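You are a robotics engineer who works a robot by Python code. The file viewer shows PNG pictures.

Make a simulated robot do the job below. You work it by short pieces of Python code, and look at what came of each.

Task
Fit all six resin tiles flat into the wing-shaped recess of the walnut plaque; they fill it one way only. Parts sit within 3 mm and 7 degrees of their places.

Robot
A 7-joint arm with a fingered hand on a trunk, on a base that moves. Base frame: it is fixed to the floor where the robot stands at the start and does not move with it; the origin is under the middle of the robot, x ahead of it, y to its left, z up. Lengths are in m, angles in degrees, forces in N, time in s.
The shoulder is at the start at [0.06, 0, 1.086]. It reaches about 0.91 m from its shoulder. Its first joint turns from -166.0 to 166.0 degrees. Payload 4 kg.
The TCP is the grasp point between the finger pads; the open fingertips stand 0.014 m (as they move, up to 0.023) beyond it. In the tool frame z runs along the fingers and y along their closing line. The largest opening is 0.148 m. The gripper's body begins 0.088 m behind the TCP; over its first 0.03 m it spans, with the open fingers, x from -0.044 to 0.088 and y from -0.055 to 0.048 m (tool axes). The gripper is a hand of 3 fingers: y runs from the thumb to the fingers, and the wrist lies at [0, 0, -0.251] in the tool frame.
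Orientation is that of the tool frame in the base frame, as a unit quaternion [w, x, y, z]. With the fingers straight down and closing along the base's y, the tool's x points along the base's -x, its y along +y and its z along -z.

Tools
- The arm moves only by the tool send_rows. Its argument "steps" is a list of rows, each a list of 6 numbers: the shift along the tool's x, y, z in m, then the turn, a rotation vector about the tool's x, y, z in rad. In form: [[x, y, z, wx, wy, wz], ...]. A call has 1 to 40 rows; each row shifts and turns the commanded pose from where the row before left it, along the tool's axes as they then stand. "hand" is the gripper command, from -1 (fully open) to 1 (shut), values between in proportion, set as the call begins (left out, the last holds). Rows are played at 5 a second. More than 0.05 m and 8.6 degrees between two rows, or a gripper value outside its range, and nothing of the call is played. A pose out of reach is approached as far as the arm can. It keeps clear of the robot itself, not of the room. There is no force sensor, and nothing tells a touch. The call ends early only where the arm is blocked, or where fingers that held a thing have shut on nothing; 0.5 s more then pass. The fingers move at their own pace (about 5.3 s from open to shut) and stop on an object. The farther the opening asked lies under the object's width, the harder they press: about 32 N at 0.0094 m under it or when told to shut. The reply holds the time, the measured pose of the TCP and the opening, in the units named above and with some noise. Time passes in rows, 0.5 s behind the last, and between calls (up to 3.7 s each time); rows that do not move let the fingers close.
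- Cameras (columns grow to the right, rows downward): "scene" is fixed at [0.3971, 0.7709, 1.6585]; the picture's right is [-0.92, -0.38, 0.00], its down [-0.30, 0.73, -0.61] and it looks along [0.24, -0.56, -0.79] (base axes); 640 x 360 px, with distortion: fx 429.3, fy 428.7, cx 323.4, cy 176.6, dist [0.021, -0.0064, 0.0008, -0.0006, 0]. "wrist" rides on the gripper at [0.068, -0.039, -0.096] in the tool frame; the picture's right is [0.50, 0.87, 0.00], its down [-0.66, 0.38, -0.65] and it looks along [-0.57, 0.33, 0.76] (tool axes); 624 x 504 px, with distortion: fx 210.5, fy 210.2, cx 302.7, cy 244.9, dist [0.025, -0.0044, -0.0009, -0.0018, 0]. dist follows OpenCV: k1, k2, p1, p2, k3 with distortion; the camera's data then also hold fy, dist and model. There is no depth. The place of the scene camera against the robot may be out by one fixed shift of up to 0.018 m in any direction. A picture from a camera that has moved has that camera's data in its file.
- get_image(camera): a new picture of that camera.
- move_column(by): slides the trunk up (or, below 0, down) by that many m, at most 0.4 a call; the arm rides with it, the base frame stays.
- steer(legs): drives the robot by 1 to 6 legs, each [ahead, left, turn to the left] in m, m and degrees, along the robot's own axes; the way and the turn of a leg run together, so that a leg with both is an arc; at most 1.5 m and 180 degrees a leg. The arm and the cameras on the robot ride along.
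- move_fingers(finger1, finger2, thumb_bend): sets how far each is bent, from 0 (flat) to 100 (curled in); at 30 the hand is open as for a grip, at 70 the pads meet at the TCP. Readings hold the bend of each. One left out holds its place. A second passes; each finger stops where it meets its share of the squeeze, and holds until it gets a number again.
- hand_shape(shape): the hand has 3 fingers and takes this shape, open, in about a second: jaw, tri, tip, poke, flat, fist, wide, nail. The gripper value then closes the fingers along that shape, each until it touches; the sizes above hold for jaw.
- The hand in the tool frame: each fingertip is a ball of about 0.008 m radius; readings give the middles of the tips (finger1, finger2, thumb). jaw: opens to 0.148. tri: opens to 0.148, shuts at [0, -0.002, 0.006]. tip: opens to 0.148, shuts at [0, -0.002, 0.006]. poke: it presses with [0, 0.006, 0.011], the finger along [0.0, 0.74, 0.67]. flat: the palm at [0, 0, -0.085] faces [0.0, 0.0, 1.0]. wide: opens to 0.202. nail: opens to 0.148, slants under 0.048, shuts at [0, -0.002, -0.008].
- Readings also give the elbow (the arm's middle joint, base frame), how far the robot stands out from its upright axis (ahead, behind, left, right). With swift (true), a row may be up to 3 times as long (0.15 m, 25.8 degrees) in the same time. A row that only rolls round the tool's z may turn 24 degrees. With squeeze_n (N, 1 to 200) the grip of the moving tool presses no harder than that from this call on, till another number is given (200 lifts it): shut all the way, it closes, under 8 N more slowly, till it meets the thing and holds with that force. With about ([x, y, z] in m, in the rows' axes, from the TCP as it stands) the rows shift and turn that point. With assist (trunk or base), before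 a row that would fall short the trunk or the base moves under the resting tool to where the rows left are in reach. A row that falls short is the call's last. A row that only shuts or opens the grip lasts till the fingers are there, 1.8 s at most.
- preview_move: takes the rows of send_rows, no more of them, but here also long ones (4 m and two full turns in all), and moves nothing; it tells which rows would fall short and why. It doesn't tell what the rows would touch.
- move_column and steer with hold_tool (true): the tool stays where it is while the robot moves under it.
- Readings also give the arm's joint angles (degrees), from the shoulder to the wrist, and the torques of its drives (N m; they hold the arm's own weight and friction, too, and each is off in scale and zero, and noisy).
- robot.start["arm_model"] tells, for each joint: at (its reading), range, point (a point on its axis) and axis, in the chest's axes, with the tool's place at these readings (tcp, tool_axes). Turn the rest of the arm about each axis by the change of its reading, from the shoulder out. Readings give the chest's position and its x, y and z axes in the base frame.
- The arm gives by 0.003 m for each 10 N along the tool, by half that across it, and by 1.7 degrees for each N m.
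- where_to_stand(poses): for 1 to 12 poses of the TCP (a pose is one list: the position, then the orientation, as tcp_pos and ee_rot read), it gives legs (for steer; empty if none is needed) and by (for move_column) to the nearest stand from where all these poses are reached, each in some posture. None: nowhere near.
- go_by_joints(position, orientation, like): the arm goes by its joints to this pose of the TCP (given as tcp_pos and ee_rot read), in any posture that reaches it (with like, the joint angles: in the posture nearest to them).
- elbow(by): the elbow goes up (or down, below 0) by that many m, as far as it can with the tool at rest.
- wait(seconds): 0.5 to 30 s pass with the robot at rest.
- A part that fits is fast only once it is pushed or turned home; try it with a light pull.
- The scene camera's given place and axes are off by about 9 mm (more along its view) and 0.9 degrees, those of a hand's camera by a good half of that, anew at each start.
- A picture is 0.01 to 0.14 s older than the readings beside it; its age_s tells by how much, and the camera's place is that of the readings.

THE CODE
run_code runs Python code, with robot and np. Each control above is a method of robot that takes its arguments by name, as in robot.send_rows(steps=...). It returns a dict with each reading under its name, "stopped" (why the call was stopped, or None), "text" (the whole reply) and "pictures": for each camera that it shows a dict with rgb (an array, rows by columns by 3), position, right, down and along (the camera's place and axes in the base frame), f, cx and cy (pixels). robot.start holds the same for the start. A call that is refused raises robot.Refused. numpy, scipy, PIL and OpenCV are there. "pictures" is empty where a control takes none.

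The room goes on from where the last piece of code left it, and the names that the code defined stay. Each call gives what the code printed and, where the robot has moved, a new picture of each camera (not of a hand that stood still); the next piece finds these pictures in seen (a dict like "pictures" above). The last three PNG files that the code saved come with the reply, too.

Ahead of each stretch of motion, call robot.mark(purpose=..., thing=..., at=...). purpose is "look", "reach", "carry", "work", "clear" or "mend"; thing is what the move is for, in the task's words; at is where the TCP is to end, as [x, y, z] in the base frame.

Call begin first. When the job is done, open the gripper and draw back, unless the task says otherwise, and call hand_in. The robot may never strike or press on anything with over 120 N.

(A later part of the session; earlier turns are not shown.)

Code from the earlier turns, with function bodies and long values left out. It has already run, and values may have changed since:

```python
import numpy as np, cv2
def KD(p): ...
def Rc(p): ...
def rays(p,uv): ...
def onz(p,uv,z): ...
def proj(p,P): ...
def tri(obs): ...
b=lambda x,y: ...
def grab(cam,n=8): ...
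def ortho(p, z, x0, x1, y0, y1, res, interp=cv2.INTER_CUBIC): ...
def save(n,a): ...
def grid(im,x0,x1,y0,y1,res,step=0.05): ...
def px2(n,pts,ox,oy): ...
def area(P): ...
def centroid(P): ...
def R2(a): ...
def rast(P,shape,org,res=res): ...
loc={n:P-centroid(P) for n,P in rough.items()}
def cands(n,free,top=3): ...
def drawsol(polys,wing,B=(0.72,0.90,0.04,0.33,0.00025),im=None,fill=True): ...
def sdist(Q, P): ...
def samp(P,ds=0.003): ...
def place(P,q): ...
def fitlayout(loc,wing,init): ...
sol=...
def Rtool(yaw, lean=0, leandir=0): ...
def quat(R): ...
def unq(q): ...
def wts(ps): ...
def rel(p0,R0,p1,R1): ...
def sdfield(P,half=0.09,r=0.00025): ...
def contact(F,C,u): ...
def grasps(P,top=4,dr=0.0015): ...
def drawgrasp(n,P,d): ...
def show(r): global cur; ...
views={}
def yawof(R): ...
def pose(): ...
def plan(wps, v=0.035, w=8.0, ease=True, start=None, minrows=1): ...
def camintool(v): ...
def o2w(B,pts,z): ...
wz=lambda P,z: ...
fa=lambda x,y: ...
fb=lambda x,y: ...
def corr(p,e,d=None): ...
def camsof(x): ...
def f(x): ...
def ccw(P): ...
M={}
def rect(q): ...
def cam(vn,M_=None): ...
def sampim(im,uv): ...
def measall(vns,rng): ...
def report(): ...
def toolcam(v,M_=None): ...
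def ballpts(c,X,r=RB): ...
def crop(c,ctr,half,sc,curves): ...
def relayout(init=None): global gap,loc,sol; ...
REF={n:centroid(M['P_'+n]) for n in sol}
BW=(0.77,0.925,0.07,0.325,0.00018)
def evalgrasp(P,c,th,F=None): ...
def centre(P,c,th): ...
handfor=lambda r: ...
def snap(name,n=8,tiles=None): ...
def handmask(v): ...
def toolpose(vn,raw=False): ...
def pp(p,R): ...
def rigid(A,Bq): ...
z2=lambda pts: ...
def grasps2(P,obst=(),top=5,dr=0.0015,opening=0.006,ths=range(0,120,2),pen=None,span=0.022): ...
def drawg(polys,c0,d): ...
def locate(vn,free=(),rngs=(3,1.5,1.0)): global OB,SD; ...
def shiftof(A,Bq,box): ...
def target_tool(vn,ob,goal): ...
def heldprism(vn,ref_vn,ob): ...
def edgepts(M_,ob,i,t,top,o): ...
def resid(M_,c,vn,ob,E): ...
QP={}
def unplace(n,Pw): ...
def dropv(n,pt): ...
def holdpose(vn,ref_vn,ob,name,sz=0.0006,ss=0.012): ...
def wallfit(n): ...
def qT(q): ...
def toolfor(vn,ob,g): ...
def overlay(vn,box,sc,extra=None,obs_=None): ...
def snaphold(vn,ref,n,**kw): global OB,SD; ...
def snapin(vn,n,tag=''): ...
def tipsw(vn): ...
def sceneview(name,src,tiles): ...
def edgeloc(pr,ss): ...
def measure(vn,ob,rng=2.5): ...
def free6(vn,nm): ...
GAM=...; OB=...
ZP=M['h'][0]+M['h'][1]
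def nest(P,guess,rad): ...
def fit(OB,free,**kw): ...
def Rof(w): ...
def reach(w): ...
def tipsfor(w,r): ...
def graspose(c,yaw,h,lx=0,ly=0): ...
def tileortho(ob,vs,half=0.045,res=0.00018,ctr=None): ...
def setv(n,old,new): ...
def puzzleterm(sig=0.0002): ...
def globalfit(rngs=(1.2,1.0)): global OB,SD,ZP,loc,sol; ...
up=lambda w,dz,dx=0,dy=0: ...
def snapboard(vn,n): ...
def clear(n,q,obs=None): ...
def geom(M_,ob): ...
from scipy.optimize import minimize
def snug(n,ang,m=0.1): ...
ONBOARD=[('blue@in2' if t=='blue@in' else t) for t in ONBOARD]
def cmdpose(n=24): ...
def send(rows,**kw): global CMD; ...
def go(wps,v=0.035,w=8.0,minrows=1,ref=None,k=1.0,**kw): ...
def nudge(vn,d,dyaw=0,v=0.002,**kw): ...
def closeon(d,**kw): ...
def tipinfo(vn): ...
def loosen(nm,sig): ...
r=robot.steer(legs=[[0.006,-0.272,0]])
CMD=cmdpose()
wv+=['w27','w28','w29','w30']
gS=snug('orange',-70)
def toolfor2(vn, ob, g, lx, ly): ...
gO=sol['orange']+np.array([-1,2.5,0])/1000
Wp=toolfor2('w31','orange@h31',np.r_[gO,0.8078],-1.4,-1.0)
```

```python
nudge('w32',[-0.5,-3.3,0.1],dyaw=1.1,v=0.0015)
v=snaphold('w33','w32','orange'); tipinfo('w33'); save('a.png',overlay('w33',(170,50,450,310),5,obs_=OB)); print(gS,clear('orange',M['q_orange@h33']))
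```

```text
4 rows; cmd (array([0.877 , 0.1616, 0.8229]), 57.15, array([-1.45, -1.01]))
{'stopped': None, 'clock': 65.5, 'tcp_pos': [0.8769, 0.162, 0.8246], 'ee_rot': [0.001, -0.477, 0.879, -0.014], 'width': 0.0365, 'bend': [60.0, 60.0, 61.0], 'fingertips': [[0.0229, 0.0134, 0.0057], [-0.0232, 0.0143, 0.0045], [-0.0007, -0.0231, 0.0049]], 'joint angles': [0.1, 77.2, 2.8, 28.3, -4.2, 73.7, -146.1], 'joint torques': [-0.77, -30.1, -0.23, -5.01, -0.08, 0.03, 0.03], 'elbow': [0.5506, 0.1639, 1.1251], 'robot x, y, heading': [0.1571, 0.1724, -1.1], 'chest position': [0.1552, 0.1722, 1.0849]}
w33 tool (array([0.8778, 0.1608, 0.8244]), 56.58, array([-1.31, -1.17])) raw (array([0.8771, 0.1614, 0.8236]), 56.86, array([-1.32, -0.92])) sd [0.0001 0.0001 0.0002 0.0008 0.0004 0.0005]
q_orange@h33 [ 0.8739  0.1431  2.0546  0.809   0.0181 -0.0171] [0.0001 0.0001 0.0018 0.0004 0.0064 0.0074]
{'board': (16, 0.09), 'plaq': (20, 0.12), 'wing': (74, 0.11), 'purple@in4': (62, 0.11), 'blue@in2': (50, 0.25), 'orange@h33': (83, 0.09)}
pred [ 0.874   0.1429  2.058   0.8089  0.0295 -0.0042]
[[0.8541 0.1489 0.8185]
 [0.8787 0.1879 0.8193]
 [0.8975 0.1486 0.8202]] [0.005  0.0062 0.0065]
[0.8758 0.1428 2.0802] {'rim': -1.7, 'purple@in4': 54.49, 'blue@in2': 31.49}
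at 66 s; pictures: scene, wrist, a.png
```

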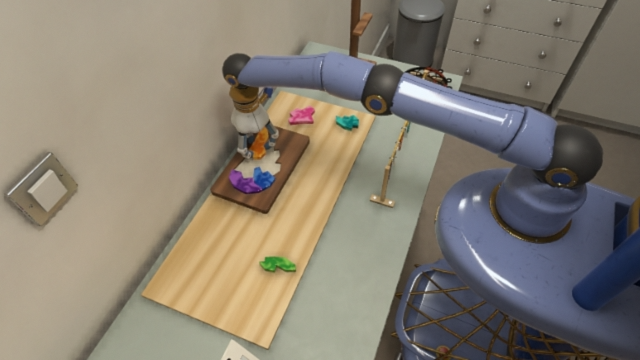

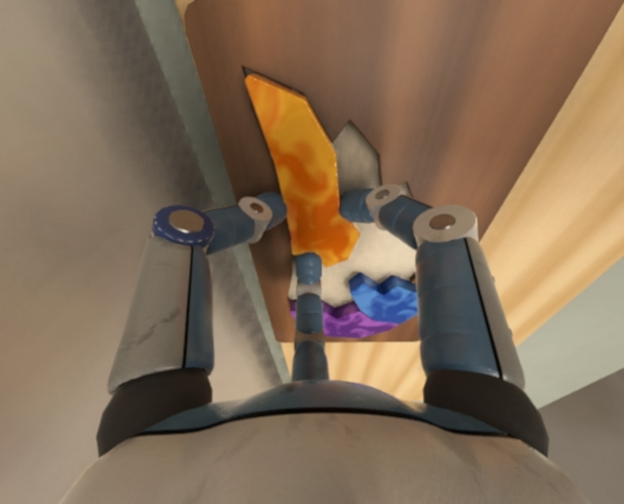

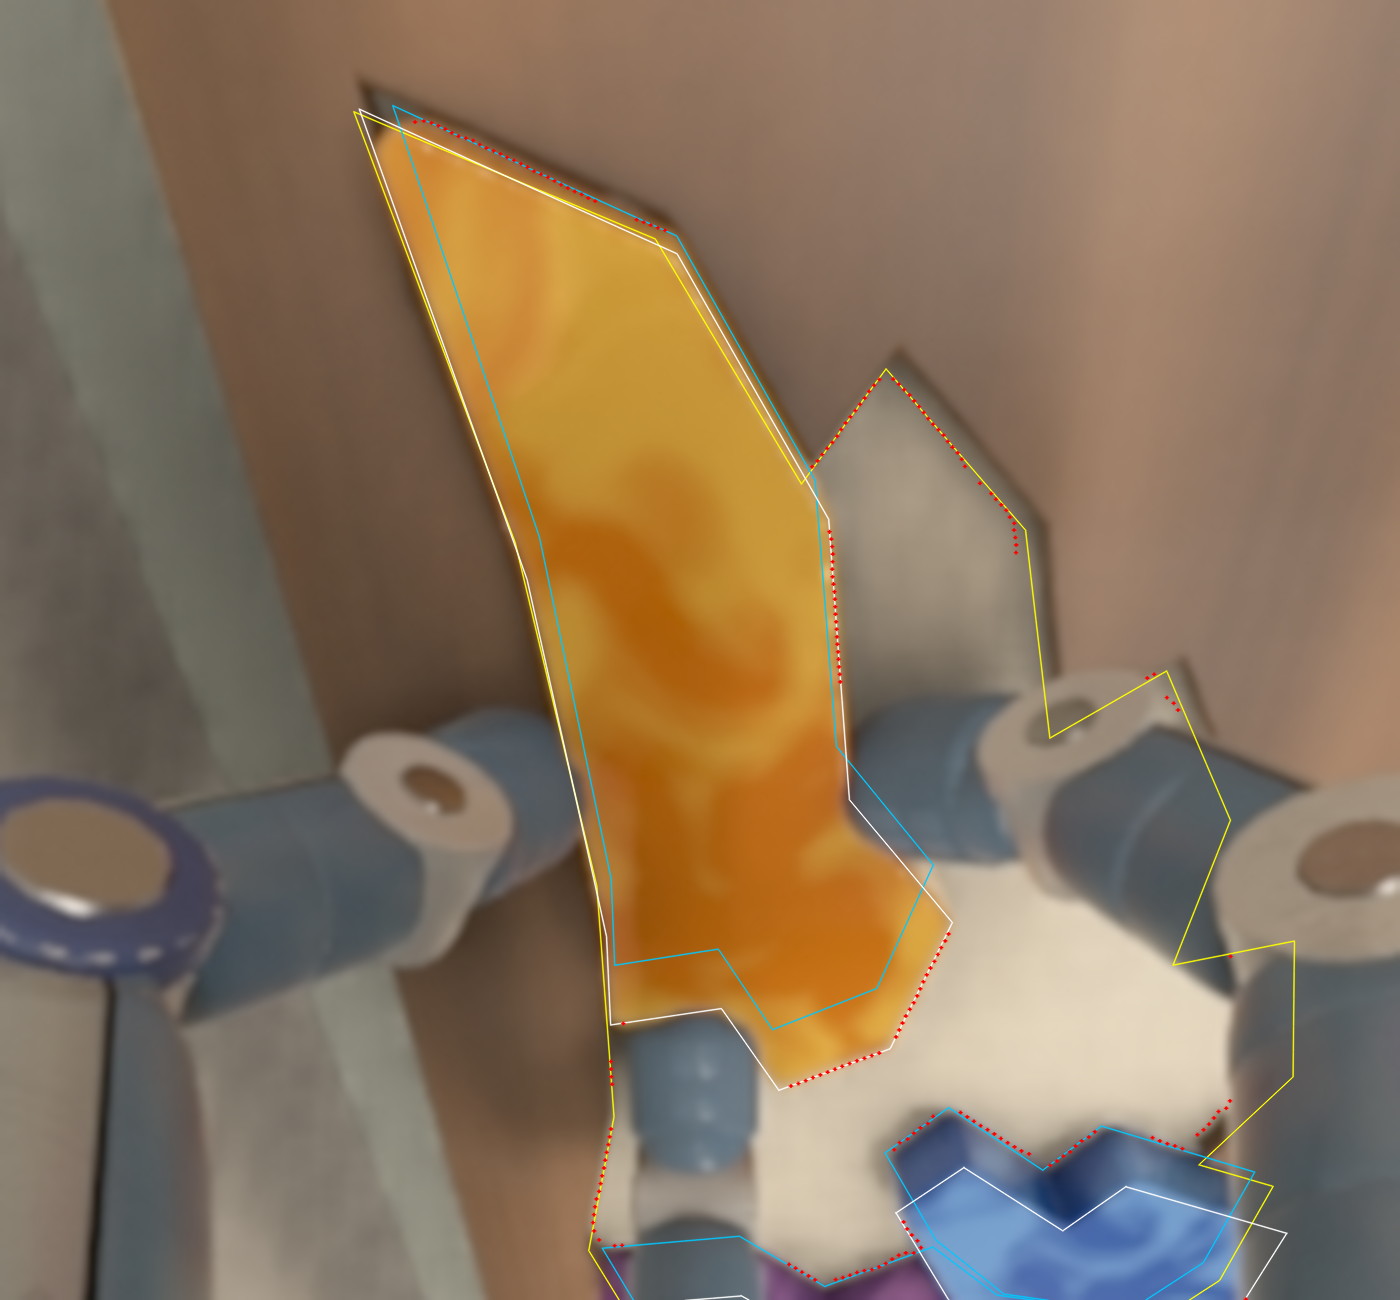

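```python
def score(vn,skip=()):
    c=cam(vn); return sum(float((np.exp(-(resid(M,c,vn,k[1],E)/E['w']/0.35)**2)*E['w']).sum()) for k,E in measall([vn],1.0).items() if k[1] not in skip)
def robustcam(vn,nm=None,n=7):
    best=None; rg=np.random.default_rng(1)
    for i in range(n):
        M['d_'+vn]=np.r_[rg.normal(0,0.001,3)*(i>0),0,0,0]
        for rng in(3,1.5):
            if nm and 'q_'+nm in QP: M['q_'+nm]=QP['q_'+nm][2]()
            fit({k:E for k,E in measall([vn],rng).items() if k[1]!=nm},['d_'+vn],sig=0.8 if rng>2 else 0.3,iters=3)
        sc=score(vn,(nm,)); print(round(sc),end=' ')
        if best is None or sc>best[0]: best=(sc,M['d_'+vn].copy())
    M['d_'+vn]=best[1]; print()
    if nm and 'q_'+nm in QP: M['q_'+nm]=QP['q_'+nm][2]()
def robusttile(vn,nm,n=7):
    best=None; rg=np.random.default_rng(2); q0=M['q_'+nm].copy(); c=cam(vn)
    for i in range(n):
        M['q_'+nm]=q0.copy(); M['q_'+nm][:3]+=rg.normal(0,1,3)*[.001,.001,.03]*(i>0)
        for rng in(3,2,1.0):
            E=measure(vn,nm,rng)
            if len(E['i']): fit({(vn,nm):E},['q_'+nm],sig=0.8 if rng>2 else 0.3,iters=3)
        sc=float((np.exp(-(resid(M,c,vn,nm,E)/E['w']/0.35)**2)*E['w']).sum()) if len(E['i']) else 0
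        if best is None or sc>best[0]+1: best=(sc,M['q_'+nm].copy())
    M['q_'+nm]=best[1]
def snaphold(vn,ref,n,sig=None,box=(200,140,440,330),sc=6,**kw):
    v=snap(vn); v['mask']=handmask(v); nm=n+'@h'+vn[1:]; holdpose(vn,ref,[t for t in views[ref]['tiles'] if t.split('@')[0]==n][0],nm,**kw)
    if sig is not None: loosen(nm,np.array(sig))
    robustcam(vn,nm); robusttile(vn,nm); locate(vn,['q_'+nm],(1.5,1.0)); print('pred',QP['q_'+nm][2]()); tipinfo(vn)
    save('a.png',overlay(vn,box,sc,obs_=OB)); return v
def snapin(vn,n,tag='',q0=None,box=(200,140,440,330),sc=6):
    v=snap(vn); v['mask']=handmask(v); nm=n+'@in'+tag; M['q_'+nm]=np.array(sol[n] if q0 is None else q0[:3]); v['tiles']=[t for t in v['tiles'] if t.split('@')[0]!=n]+[nm]
    robustcam(vn,nm); robusttile(vn,nm); locate(vn,['q_'+nm],(1.5,1.0)); print('goal',sol[n],clear(n,M['q_'+nm])); save('a.png',overlay(vn,box,sc,obs_=OB)); free6(vn,nm); tipinfo(vn); return v
robustcam('w33','orange@h33'); robusttile('w33','orange@h33'); locate('w33',['q_orange@h33'],(1.5,1)); tipinfo('w33'); print(gS,clear('orange',M['q_orange@h33']))
save('a.png',overlay('w33',(170,50,450,310),5,obs_=OB))
```

```text
121 105 112 115 115 188 114 
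w33 tool (array([0.8783, 0.1619, 0.8236]), 56.81, array([-1.19, -1.04])) raw (array([0.8771, 0.1614, 0.8236]), 56.86, array([-1.32, -0.92])) sd [0.0001 0.     0.0001 0.0003 0.0004 0.0003]
q_orange@h33 [ 0.8742  0.1456  2.0611  0.807   0.0219 -0.0197] [0.0001 0.0001 0.0015 0.0001 0.0064 0.0042]
{'board': (16, 0.08), 'plaq': (70, 0.04), 'wing': (112, 0.17), 'purple@in4': (63, 0.07), 'blue@in2': (57, 0.09), 'orange@h33': (142, 0.05)}
[[0.8546 0.15   0.8177]
 [0.8791 0.1891 0.8185]
 [0.8981 0.1498 0.8193]] [0.0055 0.0058 0.0066]
[0.8758 0.1428 2.0802] {'rim': 0.16, 'purple@in4': 52.08, 'blue@in2': 29.43}
at 66 s; pictures: a.png
```

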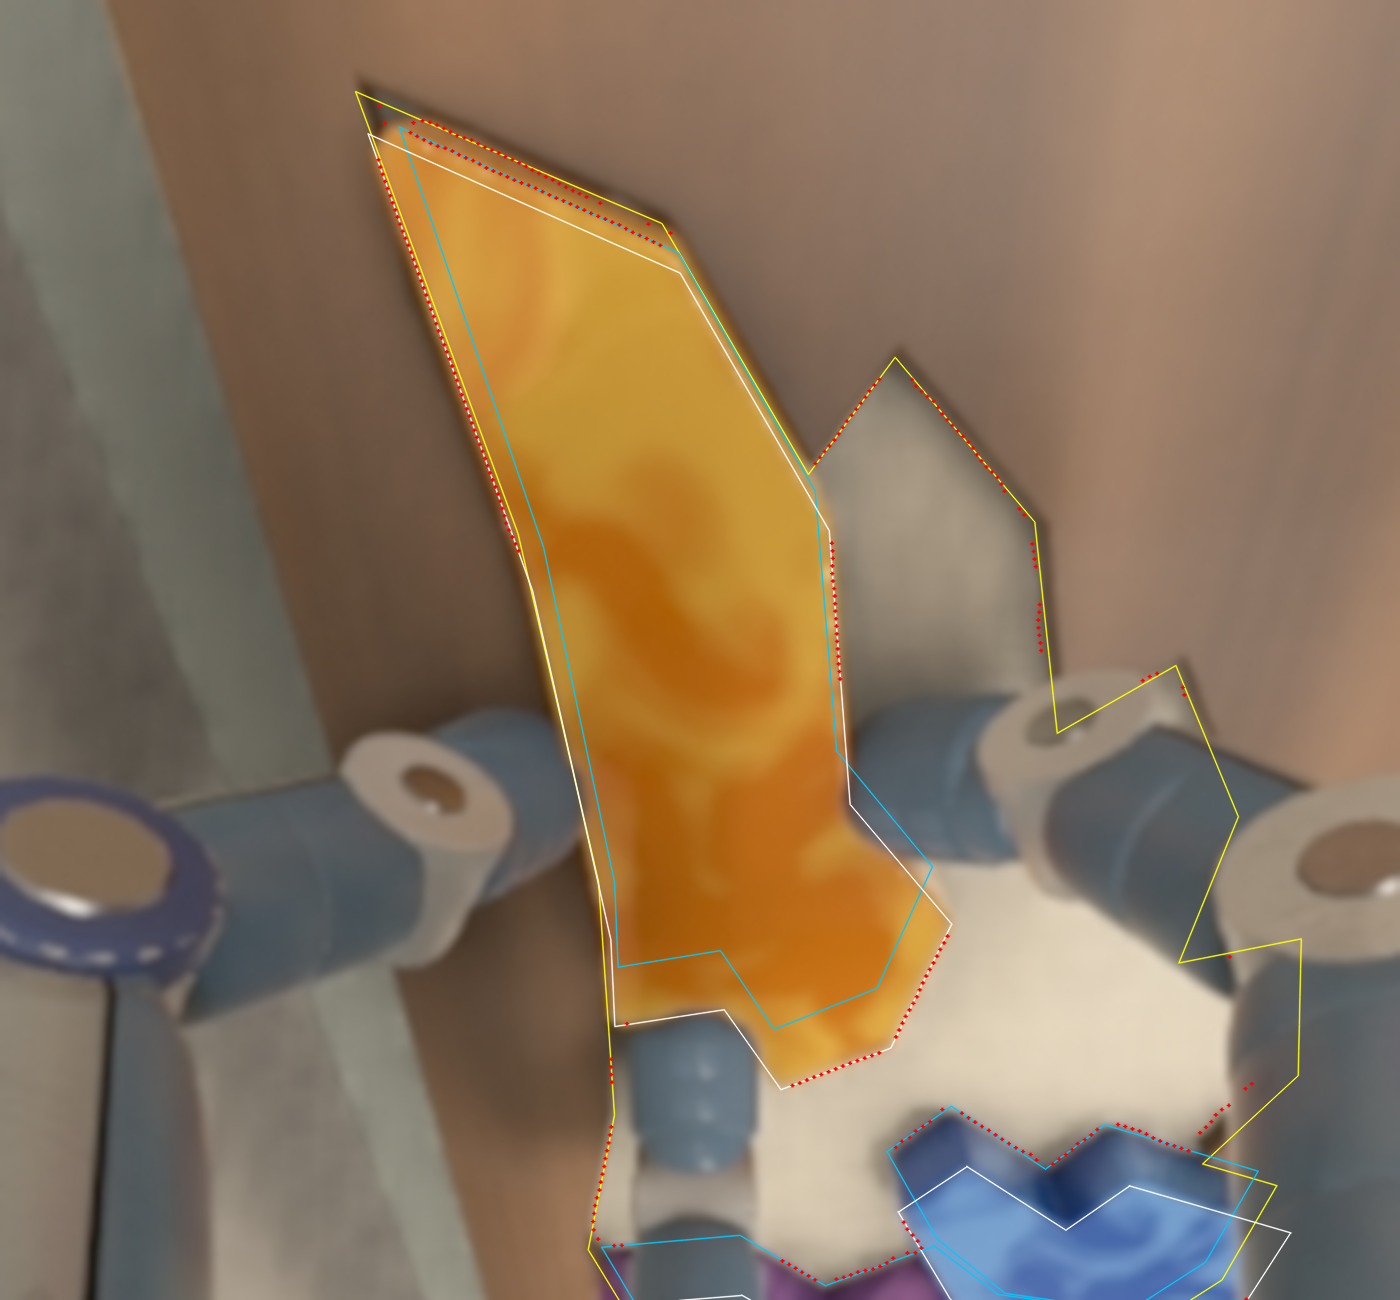

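```python
def edgeloc(pr,ss):
    m=len(ss)//2; d0=pr[m+20]-pr[m-20]
    if np.linalg.norm(d0)<14: return None
    g0=np.gradient(pr@d0/np.linalg.norm(d0),0.1)
    pl=(np.clip(pr,0,None)/255)**GAM; d=pl[m+20]-pl[m-20]
    g=np.gradient(pl@d/np.linalg.norm(d),0.1); j=20+g[20:-20].argmax()
    if j in(20,len(ss)-21) or g0[j]<6 or (g[j-19]+g[j+19])/2>0.5*g[j]: return None
    wgt=np.clip(g[j-15:j+16]-0.55*g[j],0,None)
    return (wgt*ss[j-15:j+16]).sum()/wgt.sum(),min(1,g0[j]/25)
locate('w32',['q_orange@h32'],(1.5,1))
robustcam('w33','orange@h33',12); locate('w33',['q_orange@h33'],(1.2,1)); tipinfo('w33'); print(gS,clear('orange',M['q_orange@h33']))
print(shiftof(views['w32']['rgb'],views['w33']['rgb'],(285,140,325,200)))
save('a.png',overlay('w33',(170,50,450,310),5,obs_=OB))
```

```text
w32 tool (array([0.8793, 0.1652, 0.8236]), 56.12, array([-1.3, -1. ])) raw (array([0.8798, 0.1645, 0.8232]), 56.08, array([-1.31, -0.94])) sd [0.0001 0.     0.0001 0.0002 0.0004 0.0003]
q_orange@h32 [ 0.8753  0.1474  2.0492  0.8081  0.0216 -0.0074] [0.0001 0.0001 0.0011 0.0001 0.0053 0.0035]
{'board': (16, 0.07), 'plaq': (70, 0.04), 'wing': (126, 0.13), 'purple@in4': (58, 0.08), 'blue@in2': (53, 0.1), 'orange@h32': (187, 0.08)}
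188 142 150 188 187 187 183 187 29 147 187 178 
w33 tool (array([0.8783, 0.162 , 0.8235]), 56.82, array([-1.19, -1.03])) raw (array([0.8771, 0.1614, 0.8236]), 56.86, array([-1.32, -0.92])) sd [0.0001 0.0001 0.0001 0.0003 0.0004 0.0004]
q_orange@h33 [ 0.8743  0.1445  2.0603  0.8078  0.0158 -0.0135] [0.0001 0.0004 0.0017 0.0003 0.0063 0.0061]
{'board': (17, 0.08), 'plaq': (70, 0.05), 'wing': (82, 0.17), 'purple@in4': (60, 0.06), 'blue@in2': (56, 0.09), 'orange@h33': (100, 0.07)}
[[0.8546 0.15   0.8177]
 [0.8791 0.1891 0.8185]
 [0.8981 0.1498 0.8193]] [0.005  0.0063 0.0066]
[0.8758 0.1428 2.0802] {'rim': -0.33, 'purple@in4': 53.11, 'blue@in2': 30.43}
[0.09 0.12]
at 66 s; pictures: a.png
```

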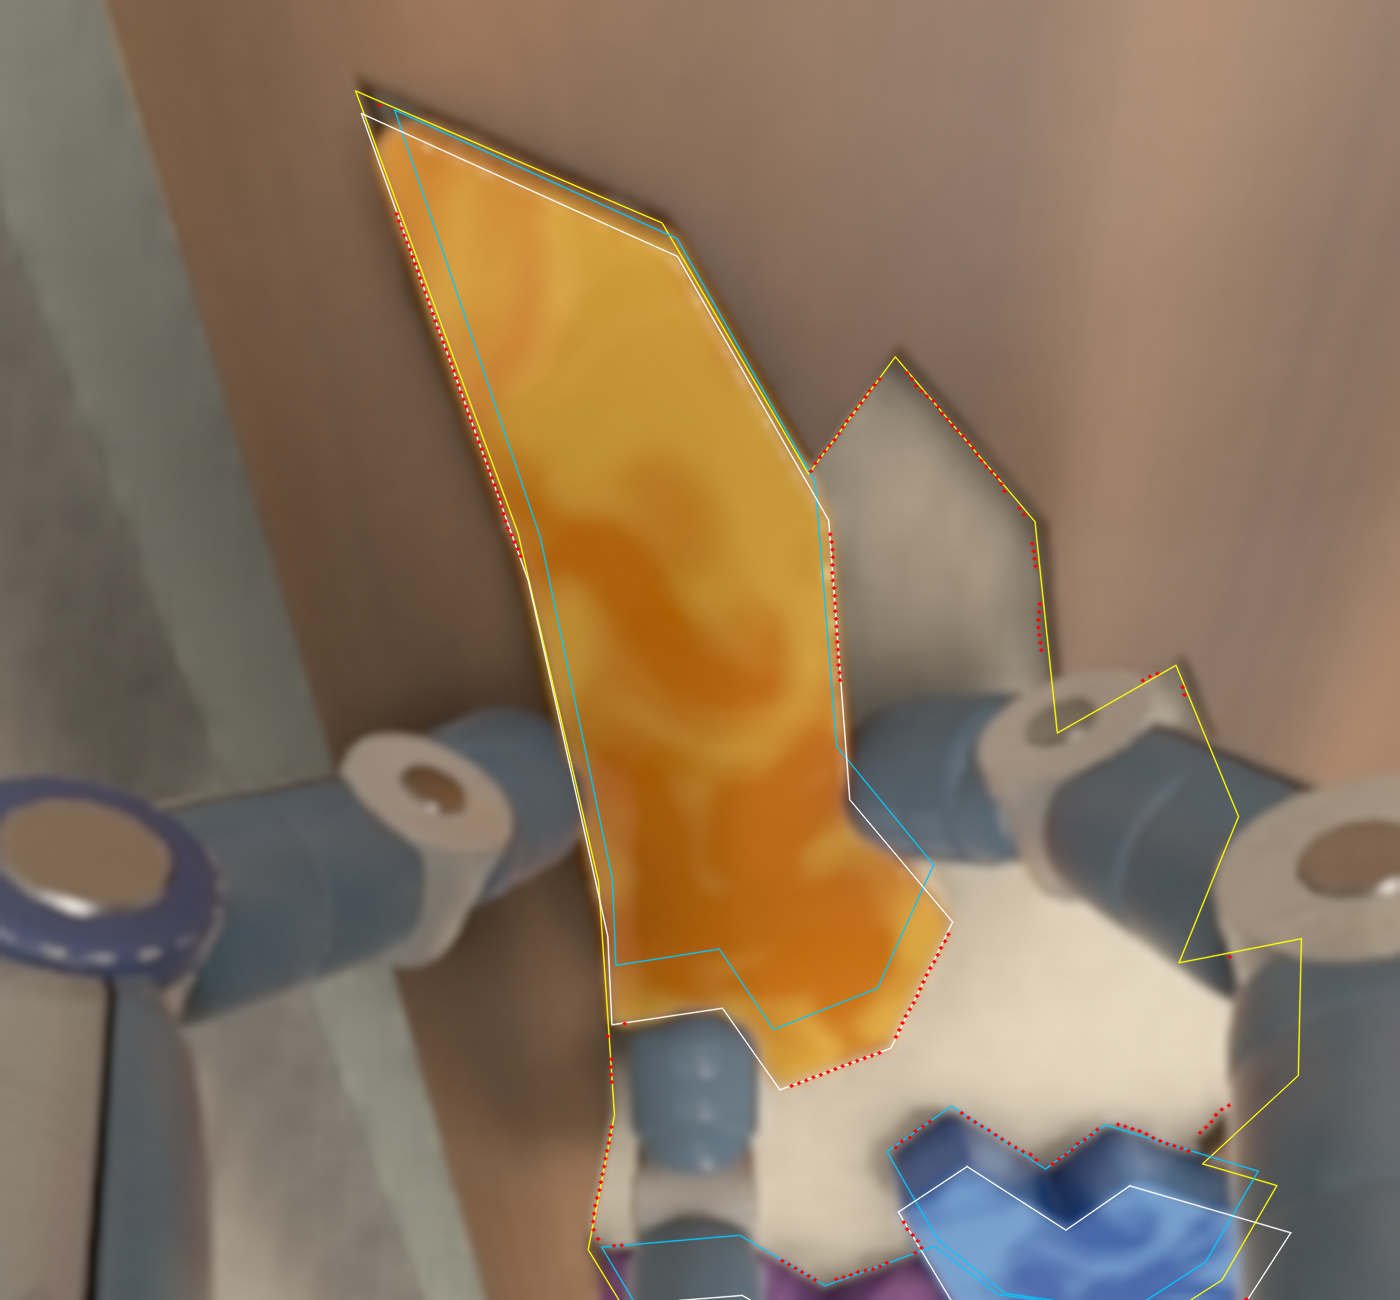

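```python
robot.mark(purpose='clear',thing='orange resin tile',at=[0.879,0.162,0.824])
row=lambda d,dyaw=0:[float(x) for x in CMD[1].inv().apply(np.array(d)/1000)]+[float(x) for x in CMD[1].inv().apply([0,0,np.radians(dyaw)])]
send([row([0.8,-0.4,1.0],0.3)]+[[0]*6]*3,hand=handfor(0.033))
v=snapin('w34','orange',box=(170,50,450,310),sc=5)
```

```text
4 rows; cmd (array([0.8778, 0.1612, 0.8239]), 57.45, array([-1.45, -1.02]))
{'stopped': None, 'clock': 66.7, 'tcp_pos': [0.8785, 0.1609, 0.8251], 'ee_rot': [0.002, -0.48, 0.877, -0.014], 'width': 0.0492, 'bend': [56.0, 56.0, 57.0], 'fingertips': [[0.0286, 0.0181, 0.0054], [-0.0292, 0.0176, 0.0063], [0.0001, -0.033, 0.0059]], 'joint angles': [0.1, 78.1, 2.8, 26.0, -4.2, 74.9, -146.7], 'joint torques': [-0.72, -30.13, -0.2, -4.71, -0.08, -0.04, 0.03], 'elbow': [0.5537, 0.1686, 1.1202], 'robot x, y, heading': [0.1571, 0.1724, -1.1], 'chest position': [0.1552, 0.1722, 1.085]}
183 137 183 183 183 182 183 
w34 tool (array([0.8801, 0.1618, 0.8253]), 57.41, array([-1.28, -1.09])) raw (array([0.8798, 0.1611, 0.8259]), 57.4, array([-1.27, -0.97])) sd [0.0001 0.0001 0.0001 0.0004 0.0004 0.0004]
q_orange@in [0.8755 0.1445 2.0693] [0.     0.0001 0.0008]
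{'board': (17, 0.05), 'plaq': (70, 0.05), 'wing': (67, 0.17), 'green': (1, 0.03), 'purple@in4': (57, 0.1), 'blue@in2': (60, 0.11), 'orange@in': (170, 0.12)}
goal [0.8754 0.1441 2.0696] {'rim': 0.43, 'purple@in4': 53.14, 'blue@in2': 30.99}
free orange@in [ 0.8754  0.1447  2.0705  0.805  -0.0101  0.0012] [0.0001 0.0001 0.0013 0.0001 0.0062 0.005 ] floor 0.8053
[[0.8496 0.1473 0.8197]
 [0.8812 0.1957 0.8183]
 [0.908  0.1438 0.8204]] [0.0114 0.0104 0.0148]
at 67 s; pictures: scene, wrist, a.png
```

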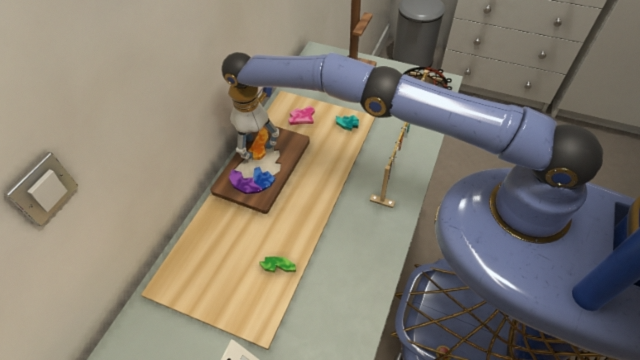

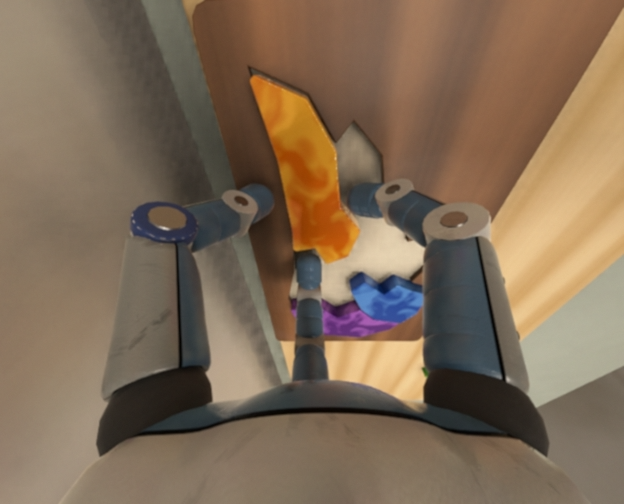

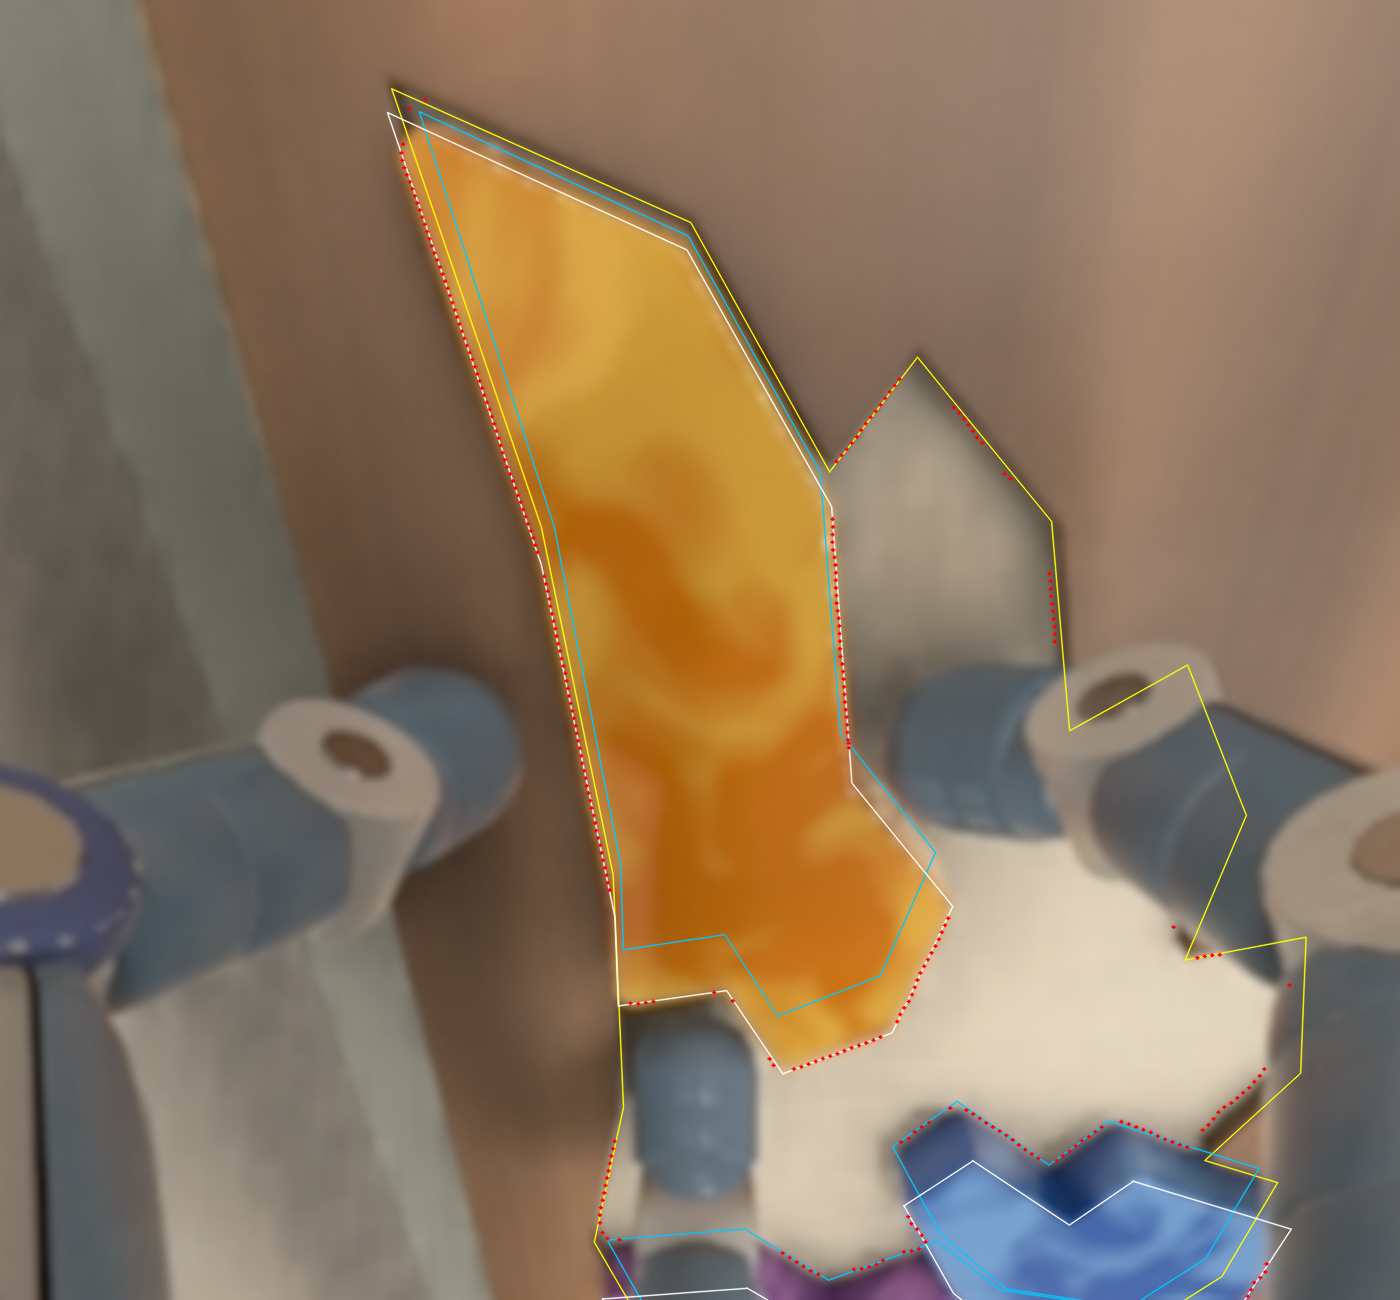

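```python
robot.mark(purpose='work',thing='orange resin tile',at=[0.8805,0.1532,0.8255])
nudge('w34',[0.3,-8.6,0.3],v=0.0025)
v=snapin('w35','orange','2',box=(170,50,450,310),sc=5)
ONBOARD.append('orange@in2')
n='green'; G=grasps2(M['P_'+n],span=0.026); G2=grasps2(M['P_'+n],dr=0.006,span=0.026)
for d in G+G2: print(d['th'],'place',place((d['c']-REF[n])[None],sol[n])[0],round((d['th']+np.degrees(sol[n][2]))%120))
def atplace(n,d): return dict(d,c=place((d['c']-REF[n])[None],sol[n])[0],th=d['th']+np.degrees(sol[n][2]))
def inpolys(n): return {**{t.split('@')[0]:geom(M,t)[0] for t in ONBOARD if '@in' in t},n:place(loc[n],sol[n])}
save('b.png',np.vstack([np.hstack([drawg(inpolys(n),sol[n][:2],atplace(n,d)) for d in g_]) for g_ in(G,G2)]))
```

```text
5 rows; cmd (array([0.8781, 0.1526, 0.8242]), 57.46, array([-1.45, -1.02]))
{'stopped': None, 'clock': 68.9, 'tcp_pos': [0.8787, 0.1526, 0.8242], 'ee_rot': [0.002, -0.48, 0.877, -0.014], 'width': 0.0492, 'bend': [56.0, 56.0, 56.0], 'fingertips': [[0.0286, 0.0181, 0.0054], [-0.03, 0.0169, 0.0059], [0.0001, -0.033, 0.0059]], 'joint angles': [0.9, 78.3, 2.9, 25.9, -4.2, 74.9, -147.5], 'joint torques': [0.44, -29.98, -1.56, -4.38, -0.72, -0.03, 0.05], 'elbow': [0.5499, 0.1631, 1.1177], 'robot x, y, heading': [0.1571, 0.1724, -1.1], 'chest position': [0.1551, 0.1724, 1.085]}
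254 178 253 253 254 253 254 
w35 tool (array([0.8799, 0.1534, 0.8239]), 57.37, array([-1.2 , -1.03])) raw (array([0.8801, 0.1538, 0.8232]), 57.38, array([-1.32, -0.88])) sd [0.0001 0.     0.0001 0.0003 0.0004 0.0002]
q_orange@in2 [0.8758 0.1427 2.0761] [0.     0.0001 0.0006]
{'board': (19, 0.06), 'plaq': (144, 0.06), 'wing': (71, 0.16), 'green': (1, 0.02), 'purple@in4': (51, 0.07), 'blue@in2': (63, 0.08), 'orange@in2': (165, 0.11)}
goal [0.8754 0.1441 2.0696] {'rim': -0.23, 'purple@in4': 54.99, 'blue@in2': 32.71}
free orange@in2 [ 0.8756  0.1432  2.0759  0.8049 -0.0167 -0.0065] [0.0001 0.0001 0.0014 0.0001 0.0095 0.0059] floor 0.8053
[[0.8494 0.139  0.8182]
 [0.882  0.1877 0.8173]
 [0.9078 0.1355 0.8188]] [0.0136 0.0069 0.0137]
35 110 [0.6874 0.4329] [31.7 31.9 31.7] [ -9.  27. -23.] [ 9. 31. 31.]
39 74 [0.6574 0.4269] [24.5 26.  24.8] [  9.  17. -27.] [ 9. 17. 27.]
43 36 [0.6934 0.4439] [27.  28.  28.3] [28. 15. 18.] [28. 24. 18.]
45 14 [0.6984 0.4419] [30.4 29.3 29.3] [ -7. -33.  33.] [15. 33. 33.]
45 98 [0.6774 0.4309] [31.2 31.1 29.8] [ 14.  39. -44.] [22. 39. 44.]
27 114 [0.6844 0.4339] [30.1 31.2 35.6] [ 4. 23. -6.] [14. 23. 14.]
37 70 [0.6564 0.4299] [21.9 27.4 27.4] [ 13.  21. -23.] [13. 21. 24.]
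38 42 [0.6944 0.4459] [23.3 28.  28.9] [22. 14. 12.] [22. 23. 12.]
39 22 [0.6964 0.4409] [32.4 32.2 26.7] [ 13. -15.  25.] [22. 25. 25.]
41 96 [0.6794 0.4329] [29.9 35.1 30.2] [  5.  41. -42.] [ 5. 41. 42.]
110 place [0.839 0.16 ] 101
74 place [0.8553 0.134 ] 65
36 place [0.8266 0.1617] 27
14 place [0.8267 0.1671] 5
98 place [0.8444 0.1513] 89
114 place [0.8392 0.1568] 105
70 place [0.8528 0.1321] 61
42 place [0.8244 0.1619] 33
22 place [0.8284 0.1656] 13
96 place [0.8419 0.1525] 87
at 69 s; pictures: scene, wrist, a.png, b.png
```

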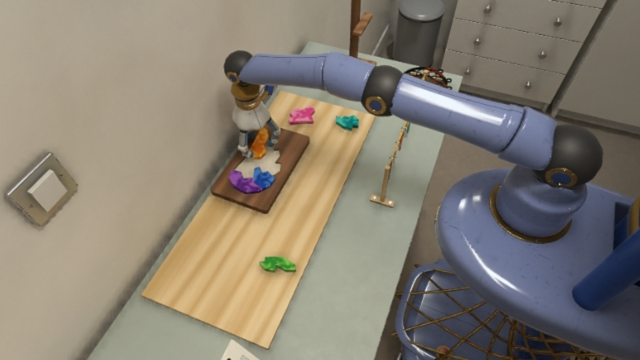

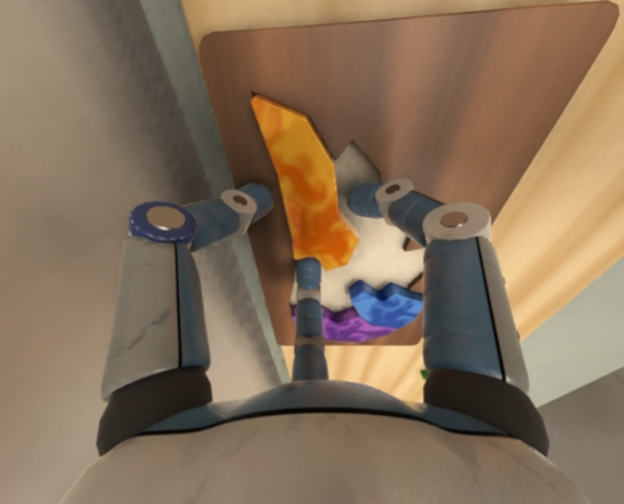

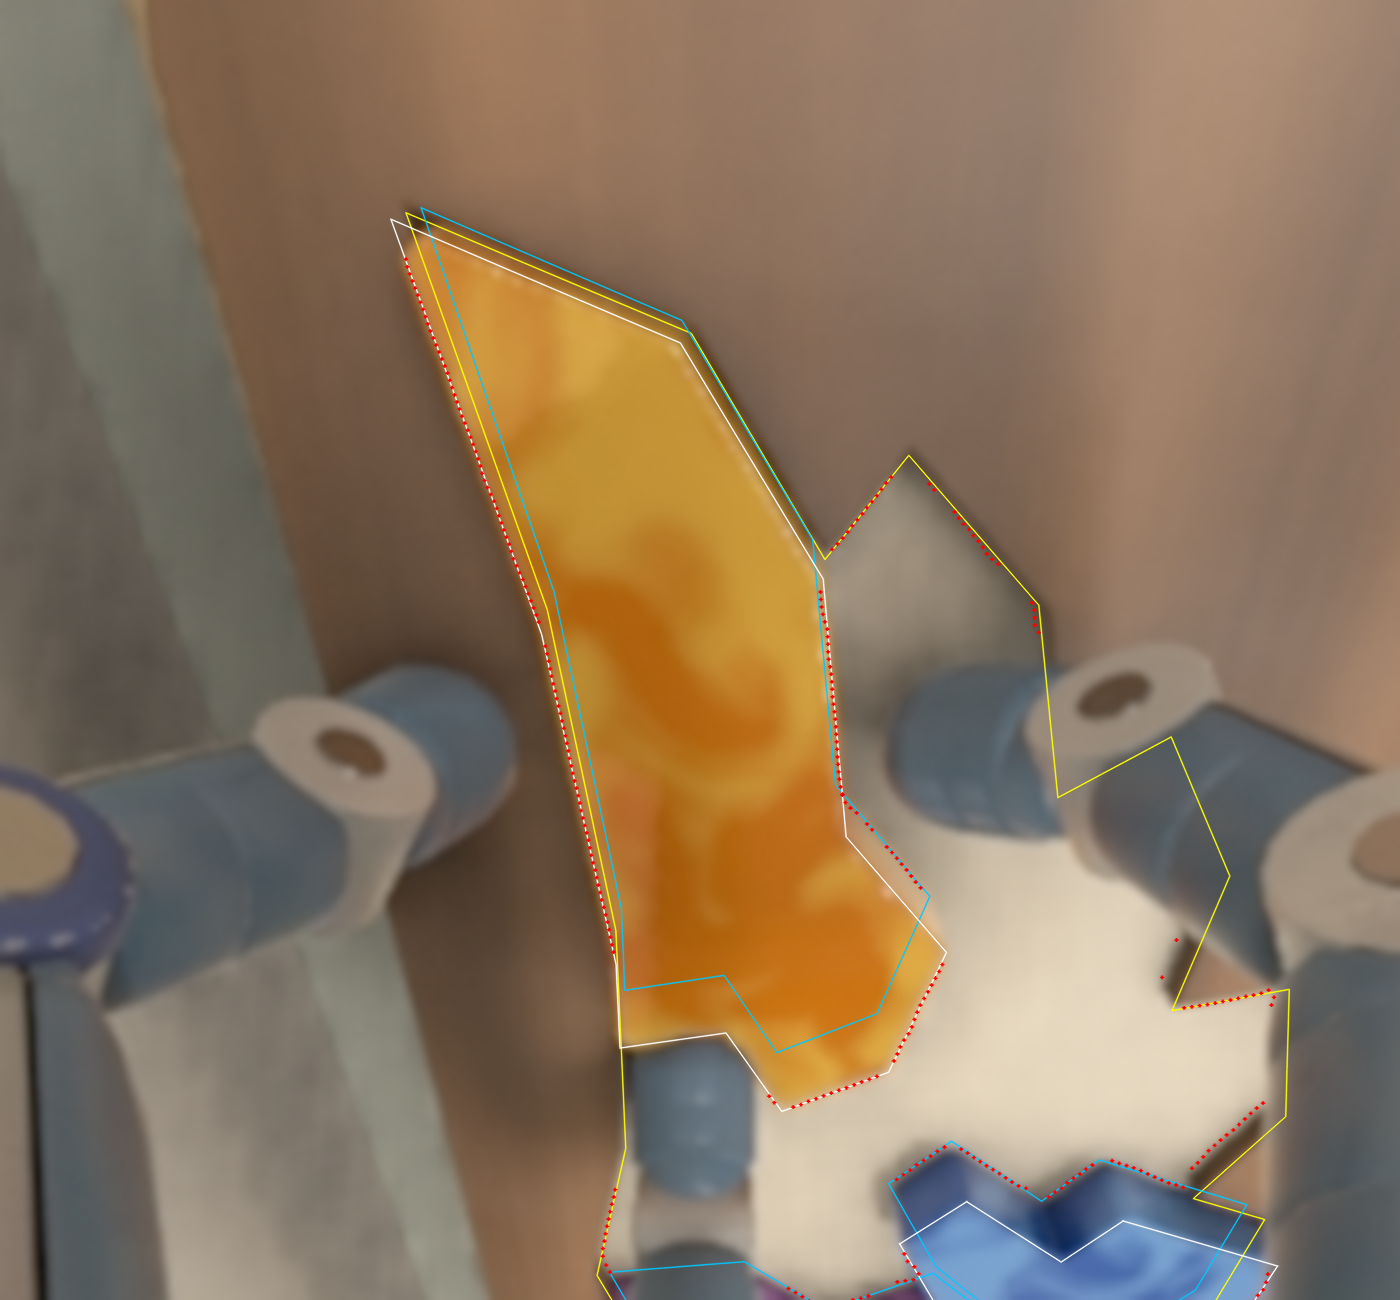

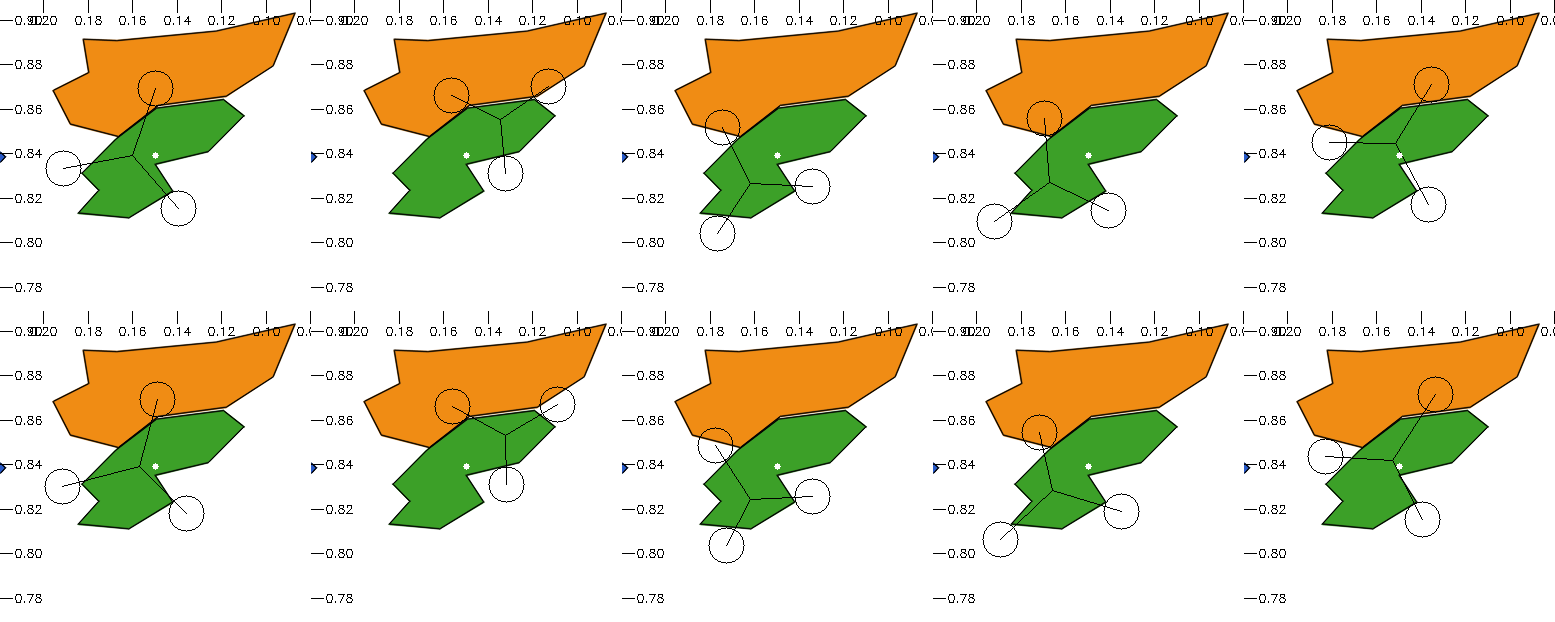

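```python
wv+=['w31','w32','w35']; globalfit(); print(M['q_orange@in2'],M['q_blue@in2'],M['q_purple@in4'])
Pg=place(loc['green'],sol['green']); Po=geom(M,'orange@in2')[0]; out=[]
for th,c in((36,(0.8245,0.169)),(38,(0.8235,0.170)),(40,(0.8225,0.169)),(40,(0.8225,0.171)),(42,(0.8215,0.168))):
    r_,al=evalgrasp(Pg,c,th); U=np.array([[np.cos(np.radians(th+120*k)),np.sin(np.radians(th+120*k))] for k in range(3)])
    print(th,c,(r_-0.0023).round(4),al.round(),'to orange',sdist(c+U*(r_[:,None]),Po)[0].round(4),'open',sdist(c+U*(r_[:,None]+0.006),Pg).round(4))
    out.append(drawg(inpolys('green'),sol['green'][:2],dict(c=np.array(c),th=th,r=r_)))
save('a.png',np.hstack(out))
for d in([0,0],[0,1.5],[0,3],[-0.2,4.5]): print(d,clear('green',sol['green']+np.r_[d,0]/1000))
print(snug('green',-80))
```

```text
[ 0.7898  0.0201  0.0046  0.0128 -0.      0.0005] [-0.0029  0.0062 -0.0015  0.0061 -0.0059 -0.0005] gaps [0.7681 1.0398] {'purple': array([ 0.8515,  0.278 , -0.1459]), 'pink': array([ 0.8711,  0.2245, -2.1955]), 'orange': array([0.8755, 0.1441, 2.0693]), 'blue': array([ 0.8156,  0.2463, -2.1083]), 'green': array([0.8391, 0.1496, 1.935 ]), 'teal': array([ 0.8206,  0.2015, -0.7178])}
[0.8758 0.1428 2.0756] [ 0.8152  0.2474 -2.1291] [ 0.8524  0.2782 -0.1533]
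36 (0.8245, 0.169) [0.0212 0.0199 0.0319] [ 9. 19. 27.] to orange 0.0083 open [0.0144 0.0142 0.0114]
38 (0.8235, 0.17) [0.0211 0.0186 0.0328] [ 7. 17. 25.] to orange 0.0102 open [0.0145 0.0142 0.0108]
40 (0.8225, 0.169) [0.0224 0.0174 0.0319] [ 5. 15. 23.] to orange 0.0108 open [0.0145 0.0143 0.0105]
40 (0.8225, 0.171) [0.021  0.0172 0.0338] [ 5. 15. 23.] to orange 0.0121 open [0.0145 0.0143 0.0102]
42 (0.8215, 0.168) [0.0238 0.0163 0.0311] [ 3. 13. 21.] to orange 0.0115 open [0.0145 0.0144 0.0103]
[0, 0] {'rim': 0.51, 'purple@in4': 72.3, 'blue@in2': 35.4, 'orange@in2': 0.22}
[0, 1.5] {'rim': 0.47, 'purple@in4': 70.81, 'blue@in2': 33.94, 'orange@in2': -0.69}
[0, 3] {'rim': 0.37, 'purple@in4': 69.32, 'blue@in2': 32.47, 'orange@in2': -1.6}
[-0.2, 4.5] {'rim': 0.08, 'purple@in4': 67.84, 'blue@in2': 31.06, 'orange@in2': -2.36}
[0.8391 0.1489 1.9323]
at 69 s; pictures: a.png
```

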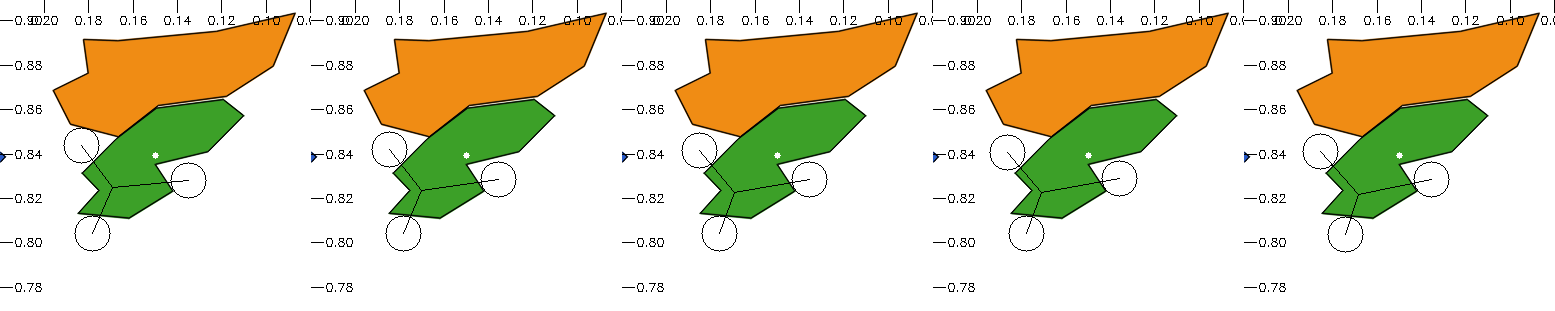

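```python
n='pink'; G=grasps2(M['P_'+n],span=0.016); G2=grasps2(M['P_'+n],dr=0.005,span=0.016)
for d in G+G2: print(d['th'],'place',atplace(n,d)['c'],round(atplace(n,d)['th']%120))
save('a.png',np.vstack([np.hstack([drawg(inpolys(n),sol[n][:2],atplace(n,d)) for d in g_]) for g_ in(G,G2)]))
def roomiest(n,wr=0.0):
    Q=np.vstack([loc[n],samp(loc[n],0.006)]); Os=[geom(M,t)[0] for t in ONBOARD if '@in' in t and not t.startswith(n)]
    qq=lambda x:sol[n]+x[:3]*[.001,.001,.03]
    def con(x):
        X=place(Q,qq(x)); P=place(loc[n],qq(x)); return np.concatenate([-sdist(X,M['wing'])-wr/1000,sdist(M['wing'],P)-wr/1000]+[np.r_[sdist(X,O),sdist(O,P)] for O in Os])*1000-x[3]
    q=qq(minimize(lambda x:-x[3]+0.01*x[:3]@x[:3],np.zeros(4),constraints=dict(type='ineq',fun=con),method='SLSQP').x); print('roomiest',q,q-sol[n],clear(n,q)); return q
gP=roomiest('pink'); roomiest('green')
save('b.png',drawsol({**{n:place(loc[n],q) for n,q in sol.items()},**inpolys('pink')},M['wing'],BW))
```

```text
21 110 [ 0.8201 -0.0169] [41.1 41.1 39.6] [  4.   2. -15.] [ 4. 12. 15.]
30 20 [ 0.8271 -0.0129] [44.5 44.8 46. ] [ -2. -26.  13.] [11. 26. 21.]
32 2 [ 0.8221 -0.0159] [41.5 41.4 41.3] [-27.  -8.   6.] [27.  8.  6.]
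35 90 [ 0.8251 -0.0069] [38.7 37.4 38.1] [ 33. -39.   5.] [33. 39.  5.]
46 32 [ 0.8211 -0.0129] [44.2 46.4 44.3] [ 30. -22.  26.] [30. 22. 34.]
20 108 [ 0.8211 -0.0169] [41.6 41.8 38.3] [  6.  -0. -13.] [ 6. 10. 13.]
28 16 [ 0.8251 -0.0119] [45.9 41.6 46.4] [ -9. -22.  -8.] [17. 22.  8.]
29 0 [ 0.8241 -0.0139] [39.7 40.1 44.1] [-25.  -6.   8.] [25.  6.  8.]
34 88 [ 0.8241 -0.0069] [39.  35.2 39.1] [ 35. -37.   7.] [35. 37.  7.]
35 30 [ 0.8181 -0.0129] [46.7 43.8 45.3] [ 32. -20.  -4.] [32. 20. 11.]
110 place [0.8641 0.2338] 104
20 place [0.8632 0.2257] 14
2 place [0.8637 0.2316] 116
90 place [0.8693 0.2239] 84
32 place [0.8667 0.2306] 26
108 place [0.8635 0.233 ] 102
16 place [0.8652 0.2268] 10
0 place [0.8642 0.2288] 114
88 place [0.8698 0.2247] 82
30 place [0.8685 0.233 ] 24
roomiest [ 0.8705  0.2241 -2.1978] [-0.0005 -0.0005 -0.0023] {'rim': 0.83, 'purple@in4': 0.83, 'blue@in2': 0.83, 'orange@in2': 0.83}
roomiest [0.839  0.1493 1.9379] [-0.     -0.0003  0.0029] {'rim': 0.46, 'purple@in4': 72.63, 'blue@in2': 35.74, 'orange@in2': 0.46}
at 69 s; pictures: a.png, b.png
```

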